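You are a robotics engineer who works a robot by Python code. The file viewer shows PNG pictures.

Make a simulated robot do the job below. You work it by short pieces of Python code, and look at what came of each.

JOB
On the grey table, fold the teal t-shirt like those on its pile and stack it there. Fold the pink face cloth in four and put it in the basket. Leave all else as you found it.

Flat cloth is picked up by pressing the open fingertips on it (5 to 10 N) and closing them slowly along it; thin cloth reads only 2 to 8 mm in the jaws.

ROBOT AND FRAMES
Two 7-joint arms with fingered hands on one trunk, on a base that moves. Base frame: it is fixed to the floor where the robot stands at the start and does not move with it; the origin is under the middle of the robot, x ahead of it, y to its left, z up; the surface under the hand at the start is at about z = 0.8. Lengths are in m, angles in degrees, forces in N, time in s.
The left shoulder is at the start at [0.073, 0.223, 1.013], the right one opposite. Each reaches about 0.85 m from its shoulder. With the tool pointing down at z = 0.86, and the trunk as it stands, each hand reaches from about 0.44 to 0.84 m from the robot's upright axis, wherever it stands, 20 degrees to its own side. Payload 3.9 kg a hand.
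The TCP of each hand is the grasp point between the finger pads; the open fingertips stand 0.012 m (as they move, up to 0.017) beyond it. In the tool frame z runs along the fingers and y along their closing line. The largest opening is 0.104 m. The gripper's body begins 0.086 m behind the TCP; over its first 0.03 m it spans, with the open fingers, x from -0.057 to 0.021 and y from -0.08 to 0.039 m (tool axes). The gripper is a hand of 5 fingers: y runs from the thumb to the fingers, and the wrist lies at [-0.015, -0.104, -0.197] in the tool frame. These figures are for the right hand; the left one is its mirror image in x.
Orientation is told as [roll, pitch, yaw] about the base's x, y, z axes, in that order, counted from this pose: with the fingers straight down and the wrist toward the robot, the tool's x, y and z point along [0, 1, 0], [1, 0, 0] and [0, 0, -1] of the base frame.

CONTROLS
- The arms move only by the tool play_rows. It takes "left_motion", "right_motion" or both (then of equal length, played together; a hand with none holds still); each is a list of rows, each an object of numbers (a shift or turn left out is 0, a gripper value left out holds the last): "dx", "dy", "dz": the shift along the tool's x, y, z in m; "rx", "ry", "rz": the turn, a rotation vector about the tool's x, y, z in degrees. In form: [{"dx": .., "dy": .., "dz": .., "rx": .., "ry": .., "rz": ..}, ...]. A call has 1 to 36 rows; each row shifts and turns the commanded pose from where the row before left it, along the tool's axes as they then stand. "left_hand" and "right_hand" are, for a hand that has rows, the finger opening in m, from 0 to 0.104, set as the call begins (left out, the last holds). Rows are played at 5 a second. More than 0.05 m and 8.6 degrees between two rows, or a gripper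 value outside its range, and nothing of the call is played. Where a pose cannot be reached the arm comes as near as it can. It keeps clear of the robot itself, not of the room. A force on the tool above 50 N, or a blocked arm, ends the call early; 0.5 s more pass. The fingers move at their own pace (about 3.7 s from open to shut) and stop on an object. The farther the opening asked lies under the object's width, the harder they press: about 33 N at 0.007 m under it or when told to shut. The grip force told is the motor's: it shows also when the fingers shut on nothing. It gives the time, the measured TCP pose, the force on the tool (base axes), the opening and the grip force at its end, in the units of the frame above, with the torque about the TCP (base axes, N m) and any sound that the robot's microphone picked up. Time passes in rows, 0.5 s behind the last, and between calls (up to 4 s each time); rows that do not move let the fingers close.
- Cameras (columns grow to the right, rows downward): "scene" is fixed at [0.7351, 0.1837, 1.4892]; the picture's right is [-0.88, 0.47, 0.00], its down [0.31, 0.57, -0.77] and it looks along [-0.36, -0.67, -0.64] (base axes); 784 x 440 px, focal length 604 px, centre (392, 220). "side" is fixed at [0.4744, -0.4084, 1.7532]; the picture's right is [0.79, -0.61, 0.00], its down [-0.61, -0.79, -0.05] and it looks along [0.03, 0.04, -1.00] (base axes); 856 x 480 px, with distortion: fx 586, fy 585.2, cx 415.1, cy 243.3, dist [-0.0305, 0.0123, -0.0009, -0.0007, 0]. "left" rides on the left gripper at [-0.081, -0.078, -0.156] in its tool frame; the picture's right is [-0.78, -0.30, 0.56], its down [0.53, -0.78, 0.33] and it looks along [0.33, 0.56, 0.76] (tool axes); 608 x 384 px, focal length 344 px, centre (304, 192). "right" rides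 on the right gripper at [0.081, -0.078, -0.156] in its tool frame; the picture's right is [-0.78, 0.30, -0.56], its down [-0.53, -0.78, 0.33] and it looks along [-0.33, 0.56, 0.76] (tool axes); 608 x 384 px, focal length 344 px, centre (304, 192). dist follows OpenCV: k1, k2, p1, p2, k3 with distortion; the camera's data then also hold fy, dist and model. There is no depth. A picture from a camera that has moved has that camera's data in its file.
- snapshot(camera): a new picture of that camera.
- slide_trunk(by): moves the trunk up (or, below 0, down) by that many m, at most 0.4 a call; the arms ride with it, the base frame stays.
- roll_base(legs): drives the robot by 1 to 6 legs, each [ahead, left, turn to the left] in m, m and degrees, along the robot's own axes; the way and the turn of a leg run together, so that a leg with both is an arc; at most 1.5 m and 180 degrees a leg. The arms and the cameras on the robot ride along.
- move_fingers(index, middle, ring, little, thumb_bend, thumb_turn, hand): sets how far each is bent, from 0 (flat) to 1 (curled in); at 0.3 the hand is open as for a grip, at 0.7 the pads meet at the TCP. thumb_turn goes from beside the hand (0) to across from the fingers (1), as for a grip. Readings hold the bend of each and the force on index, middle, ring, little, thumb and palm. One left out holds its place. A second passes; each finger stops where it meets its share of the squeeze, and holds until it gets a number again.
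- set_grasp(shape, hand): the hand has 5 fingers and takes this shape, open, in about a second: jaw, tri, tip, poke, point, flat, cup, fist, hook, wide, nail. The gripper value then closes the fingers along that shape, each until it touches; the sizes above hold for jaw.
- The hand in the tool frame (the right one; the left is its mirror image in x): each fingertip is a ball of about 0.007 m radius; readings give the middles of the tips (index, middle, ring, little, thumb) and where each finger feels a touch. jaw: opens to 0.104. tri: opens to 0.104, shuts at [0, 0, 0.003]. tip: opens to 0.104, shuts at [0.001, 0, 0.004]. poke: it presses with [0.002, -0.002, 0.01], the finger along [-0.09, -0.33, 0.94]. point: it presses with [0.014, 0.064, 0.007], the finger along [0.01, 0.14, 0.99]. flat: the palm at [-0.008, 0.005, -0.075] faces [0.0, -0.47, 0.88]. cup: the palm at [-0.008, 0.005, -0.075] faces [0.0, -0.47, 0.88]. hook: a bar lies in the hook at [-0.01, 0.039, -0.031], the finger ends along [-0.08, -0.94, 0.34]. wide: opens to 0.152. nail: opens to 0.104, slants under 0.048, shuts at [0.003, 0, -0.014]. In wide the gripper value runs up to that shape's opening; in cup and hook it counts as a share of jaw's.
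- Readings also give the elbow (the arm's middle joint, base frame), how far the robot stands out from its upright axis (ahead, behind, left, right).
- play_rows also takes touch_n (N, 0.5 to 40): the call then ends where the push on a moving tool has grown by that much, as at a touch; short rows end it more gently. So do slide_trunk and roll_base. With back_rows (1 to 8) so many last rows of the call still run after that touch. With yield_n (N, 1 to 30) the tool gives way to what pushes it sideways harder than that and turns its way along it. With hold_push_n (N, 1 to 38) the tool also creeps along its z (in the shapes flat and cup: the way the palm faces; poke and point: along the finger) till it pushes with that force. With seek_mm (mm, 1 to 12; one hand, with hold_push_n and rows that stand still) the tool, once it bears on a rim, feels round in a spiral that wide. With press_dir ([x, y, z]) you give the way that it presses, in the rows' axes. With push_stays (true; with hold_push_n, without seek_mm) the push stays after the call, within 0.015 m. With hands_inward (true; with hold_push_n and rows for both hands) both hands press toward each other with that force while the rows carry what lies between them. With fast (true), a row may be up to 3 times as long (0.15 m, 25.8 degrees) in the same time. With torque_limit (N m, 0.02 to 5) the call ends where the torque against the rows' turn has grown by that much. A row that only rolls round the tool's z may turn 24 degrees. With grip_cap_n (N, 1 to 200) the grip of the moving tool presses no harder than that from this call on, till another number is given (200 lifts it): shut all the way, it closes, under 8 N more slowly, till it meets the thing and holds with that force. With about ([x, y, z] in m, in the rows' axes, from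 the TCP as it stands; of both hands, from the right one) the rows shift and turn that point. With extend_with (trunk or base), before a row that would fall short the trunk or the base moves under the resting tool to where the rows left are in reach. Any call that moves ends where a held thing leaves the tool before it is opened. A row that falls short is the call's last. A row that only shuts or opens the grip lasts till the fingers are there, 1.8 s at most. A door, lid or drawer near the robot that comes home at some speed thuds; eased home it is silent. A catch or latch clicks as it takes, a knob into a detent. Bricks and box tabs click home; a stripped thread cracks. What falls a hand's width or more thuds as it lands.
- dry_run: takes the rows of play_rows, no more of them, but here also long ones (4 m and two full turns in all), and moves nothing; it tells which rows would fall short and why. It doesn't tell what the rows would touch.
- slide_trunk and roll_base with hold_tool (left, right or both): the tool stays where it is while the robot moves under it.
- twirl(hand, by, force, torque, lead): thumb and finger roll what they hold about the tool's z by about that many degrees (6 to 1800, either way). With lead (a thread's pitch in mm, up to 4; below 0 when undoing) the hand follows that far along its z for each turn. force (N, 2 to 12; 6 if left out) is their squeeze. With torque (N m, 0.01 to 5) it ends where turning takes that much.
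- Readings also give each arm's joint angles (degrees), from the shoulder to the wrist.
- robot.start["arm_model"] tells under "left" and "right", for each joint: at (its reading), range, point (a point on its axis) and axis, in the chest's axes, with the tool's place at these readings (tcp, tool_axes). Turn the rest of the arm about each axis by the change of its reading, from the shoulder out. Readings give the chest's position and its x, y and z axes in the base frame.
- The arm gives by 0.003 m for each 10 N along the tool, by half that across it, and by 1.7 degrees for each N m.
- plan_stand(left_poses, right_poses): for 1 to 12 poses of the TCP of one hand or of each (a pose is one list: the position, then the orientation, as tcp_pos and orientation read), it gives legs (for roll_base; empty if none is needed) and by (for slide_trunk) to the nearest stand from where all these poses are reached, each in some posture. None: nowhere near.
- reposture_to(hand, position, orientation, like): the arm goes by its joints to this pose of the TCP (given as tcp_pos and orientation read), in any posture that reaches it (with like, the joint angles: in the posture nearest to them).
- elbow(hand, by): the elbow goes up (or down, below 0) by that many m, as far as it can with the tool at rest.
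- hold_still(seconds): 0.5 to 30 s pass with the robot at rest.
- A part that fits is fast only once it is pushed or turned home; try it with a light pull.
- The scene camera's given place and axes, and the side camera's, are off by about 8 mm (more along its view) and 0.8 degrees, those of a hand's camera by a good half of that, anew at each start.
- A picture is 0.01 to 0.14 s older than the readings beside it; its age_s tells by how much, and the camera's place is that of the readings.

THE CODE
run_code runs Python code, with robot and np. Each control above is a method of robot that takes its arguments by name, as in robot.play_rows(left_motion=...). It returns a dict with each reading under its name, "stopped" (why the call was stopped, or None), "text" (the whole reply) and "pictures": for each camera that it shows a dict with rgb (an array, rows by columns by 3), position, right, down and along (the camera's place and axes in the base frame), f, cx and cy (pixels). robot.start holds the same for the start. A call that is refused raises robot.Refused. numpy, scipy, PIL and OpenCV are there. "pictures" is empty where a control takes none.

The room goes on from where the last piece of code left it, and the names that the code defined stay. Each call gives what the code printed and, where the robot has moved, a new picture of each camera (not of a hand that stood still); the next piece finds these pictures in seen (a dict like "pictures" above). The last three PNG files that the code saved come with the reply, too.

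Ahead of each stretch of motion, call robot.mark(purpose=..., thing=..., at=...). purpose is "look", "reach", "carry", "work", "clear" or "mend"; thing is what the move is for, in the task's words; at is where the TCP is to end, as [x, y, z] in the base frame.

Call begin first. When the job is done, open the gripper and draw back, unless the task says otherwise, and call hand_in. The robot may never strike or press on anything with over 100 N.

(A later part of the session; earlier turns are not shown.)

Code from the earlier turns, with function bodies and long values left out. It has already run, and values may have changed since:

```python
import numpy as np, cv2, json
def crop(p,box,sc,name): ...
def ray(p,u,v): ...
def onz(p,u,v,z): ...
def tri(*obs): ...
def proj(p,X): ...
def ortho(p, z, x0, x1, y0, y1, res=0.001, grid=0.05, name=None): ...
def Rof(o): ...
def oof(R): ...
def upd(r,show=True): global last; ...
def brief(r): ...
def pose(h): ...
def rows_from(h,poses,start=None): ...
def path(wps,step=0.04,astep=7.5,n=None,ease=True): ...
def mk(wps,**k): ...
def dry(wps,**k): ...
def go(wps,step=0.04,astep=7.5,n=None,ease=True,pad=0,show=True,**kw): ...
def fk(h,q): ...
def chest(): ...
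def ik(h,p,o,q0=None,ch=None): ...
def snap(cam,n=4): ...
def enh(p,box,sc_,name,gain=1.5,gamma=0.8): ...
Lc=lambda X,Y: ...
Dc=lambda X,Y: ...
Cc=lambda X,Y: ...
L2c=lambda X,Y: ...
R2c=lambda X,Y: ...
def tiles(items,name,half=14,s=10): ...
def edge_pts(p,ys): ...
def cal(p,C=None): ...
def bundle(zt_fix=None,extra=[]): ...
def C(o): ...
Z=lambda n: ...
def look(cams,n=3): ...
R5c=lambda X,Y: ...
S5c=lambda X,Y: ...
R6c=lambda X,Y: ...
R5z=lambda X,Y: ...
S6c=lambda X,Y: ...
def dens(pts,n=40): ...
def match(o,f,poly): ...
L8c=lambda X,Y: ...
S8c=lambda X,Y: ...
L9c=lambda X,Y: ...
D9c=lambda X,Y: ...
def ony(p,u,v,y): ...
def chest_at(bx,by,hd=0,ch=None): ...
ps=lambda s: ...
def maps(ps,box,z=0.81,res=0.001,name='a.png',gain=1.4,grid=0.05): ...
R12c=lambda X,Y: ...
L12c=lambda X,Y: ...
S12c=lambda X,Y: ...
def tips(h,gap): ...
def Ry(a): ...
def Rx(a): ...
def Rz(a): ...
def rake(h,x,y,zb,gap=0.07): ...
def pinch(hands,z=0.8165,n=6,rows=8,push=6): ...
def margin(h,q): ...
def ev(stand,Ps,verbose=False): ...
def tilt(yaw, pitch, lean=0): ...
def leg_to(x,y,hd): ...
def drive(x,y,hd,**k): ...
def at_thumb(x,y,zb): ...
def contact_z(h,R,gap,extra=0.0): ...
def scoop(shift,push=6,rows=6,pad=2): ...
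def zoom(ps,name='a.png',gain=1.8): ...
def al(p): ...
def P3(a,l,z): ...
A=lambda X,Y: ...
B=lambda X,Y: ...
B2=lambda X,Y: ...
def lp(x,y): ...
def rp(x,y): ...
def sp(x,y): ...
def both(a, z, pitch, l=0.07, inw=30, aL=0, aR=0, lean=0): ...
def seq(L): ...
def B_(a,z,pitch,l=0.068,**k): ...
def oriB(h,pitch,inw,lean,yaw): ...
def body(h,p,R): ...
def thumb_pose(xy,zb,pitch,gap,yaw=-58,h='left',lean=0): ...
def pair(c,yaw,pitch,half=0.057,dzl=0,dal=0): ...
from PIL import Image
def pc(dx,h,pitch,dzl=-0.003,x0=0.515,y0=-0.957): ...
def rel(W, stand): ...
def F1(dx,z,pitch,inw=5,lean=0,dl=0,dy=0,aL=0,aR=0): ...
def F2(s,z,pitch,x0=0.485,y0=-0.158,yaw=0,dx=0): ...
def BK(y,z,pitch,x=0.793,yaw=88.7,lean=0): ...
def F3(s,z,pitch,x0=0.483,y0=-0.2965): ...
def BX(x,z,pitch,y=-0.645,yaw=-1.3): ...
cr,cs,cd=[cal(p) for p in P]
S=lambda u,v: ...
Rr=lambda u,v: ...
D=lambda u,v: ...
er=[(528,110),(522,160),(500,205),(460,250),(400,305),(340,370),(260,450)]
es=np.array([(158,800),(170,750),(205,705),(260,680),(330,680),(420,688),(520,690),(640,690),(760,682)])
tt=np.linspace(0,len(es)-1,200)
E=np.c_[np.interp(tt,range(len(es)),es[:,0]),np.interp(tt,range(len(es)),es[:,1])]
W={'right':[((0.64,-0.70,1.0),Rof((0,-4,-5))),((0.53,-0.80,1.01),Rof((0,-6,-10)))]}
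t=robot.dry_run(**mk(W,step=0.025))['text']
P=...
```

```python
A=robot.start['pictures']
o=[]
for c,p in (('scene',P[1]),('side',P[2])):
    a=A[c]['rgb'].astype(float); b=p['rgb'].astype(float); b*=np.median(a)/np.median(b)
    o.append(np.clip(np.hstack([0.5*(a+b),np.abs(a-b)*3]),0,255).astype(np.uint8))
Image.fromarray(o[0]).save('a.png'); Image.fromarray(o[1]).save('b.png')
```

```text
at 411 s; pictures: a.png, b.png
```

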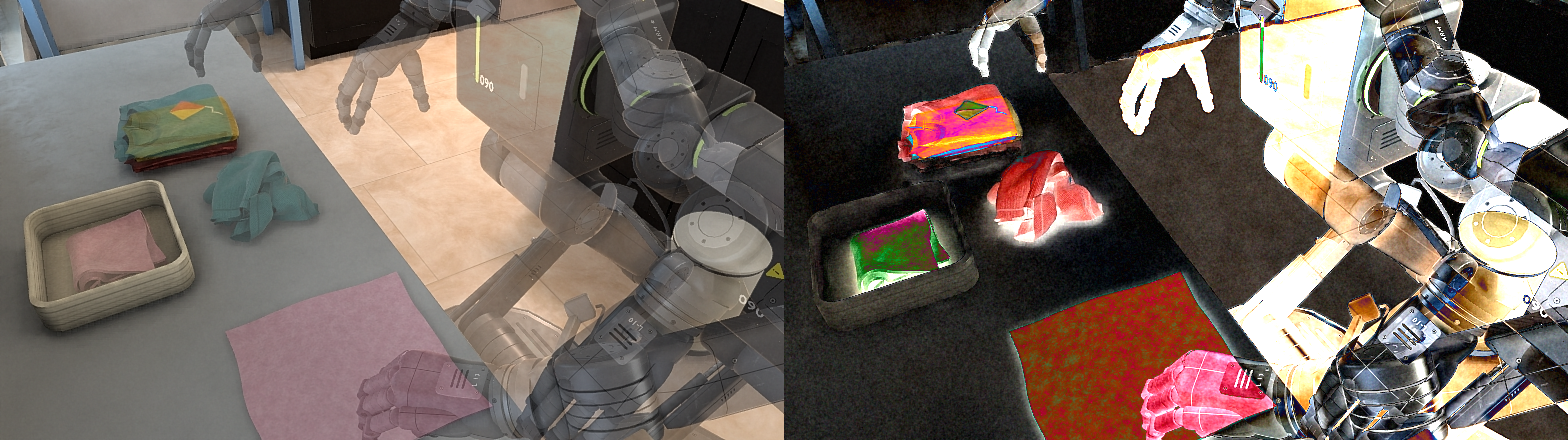

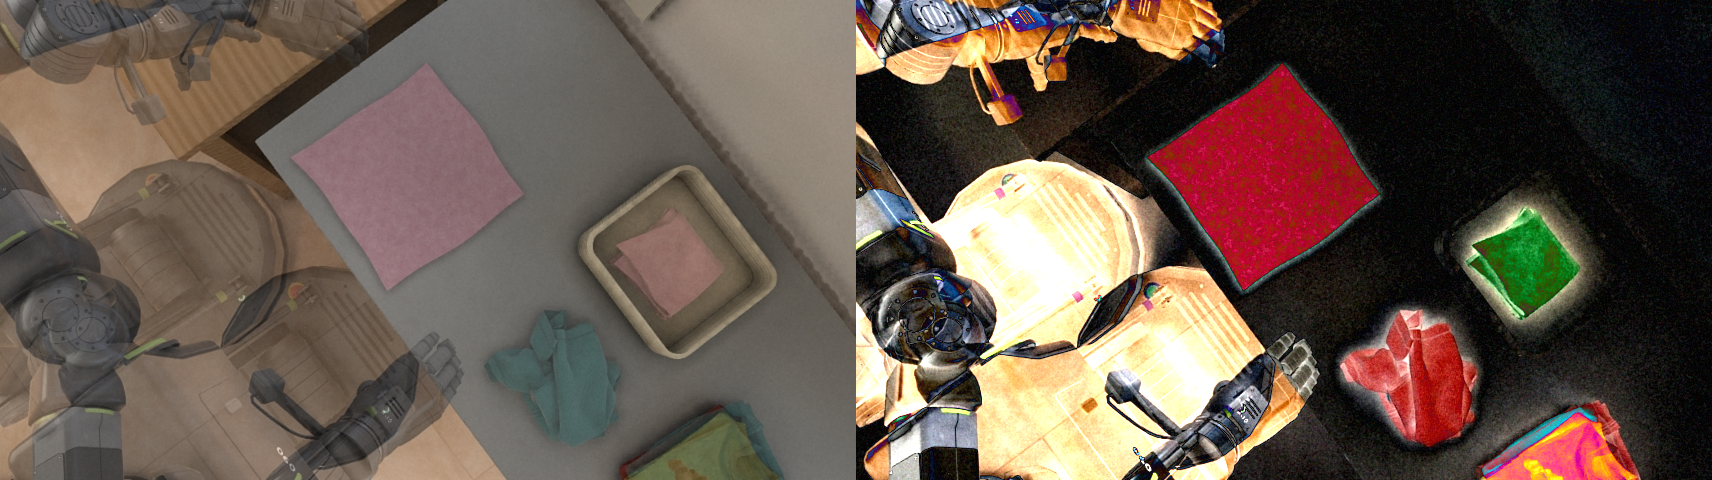

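Request:
hand_in()

```text
Handed in.
```

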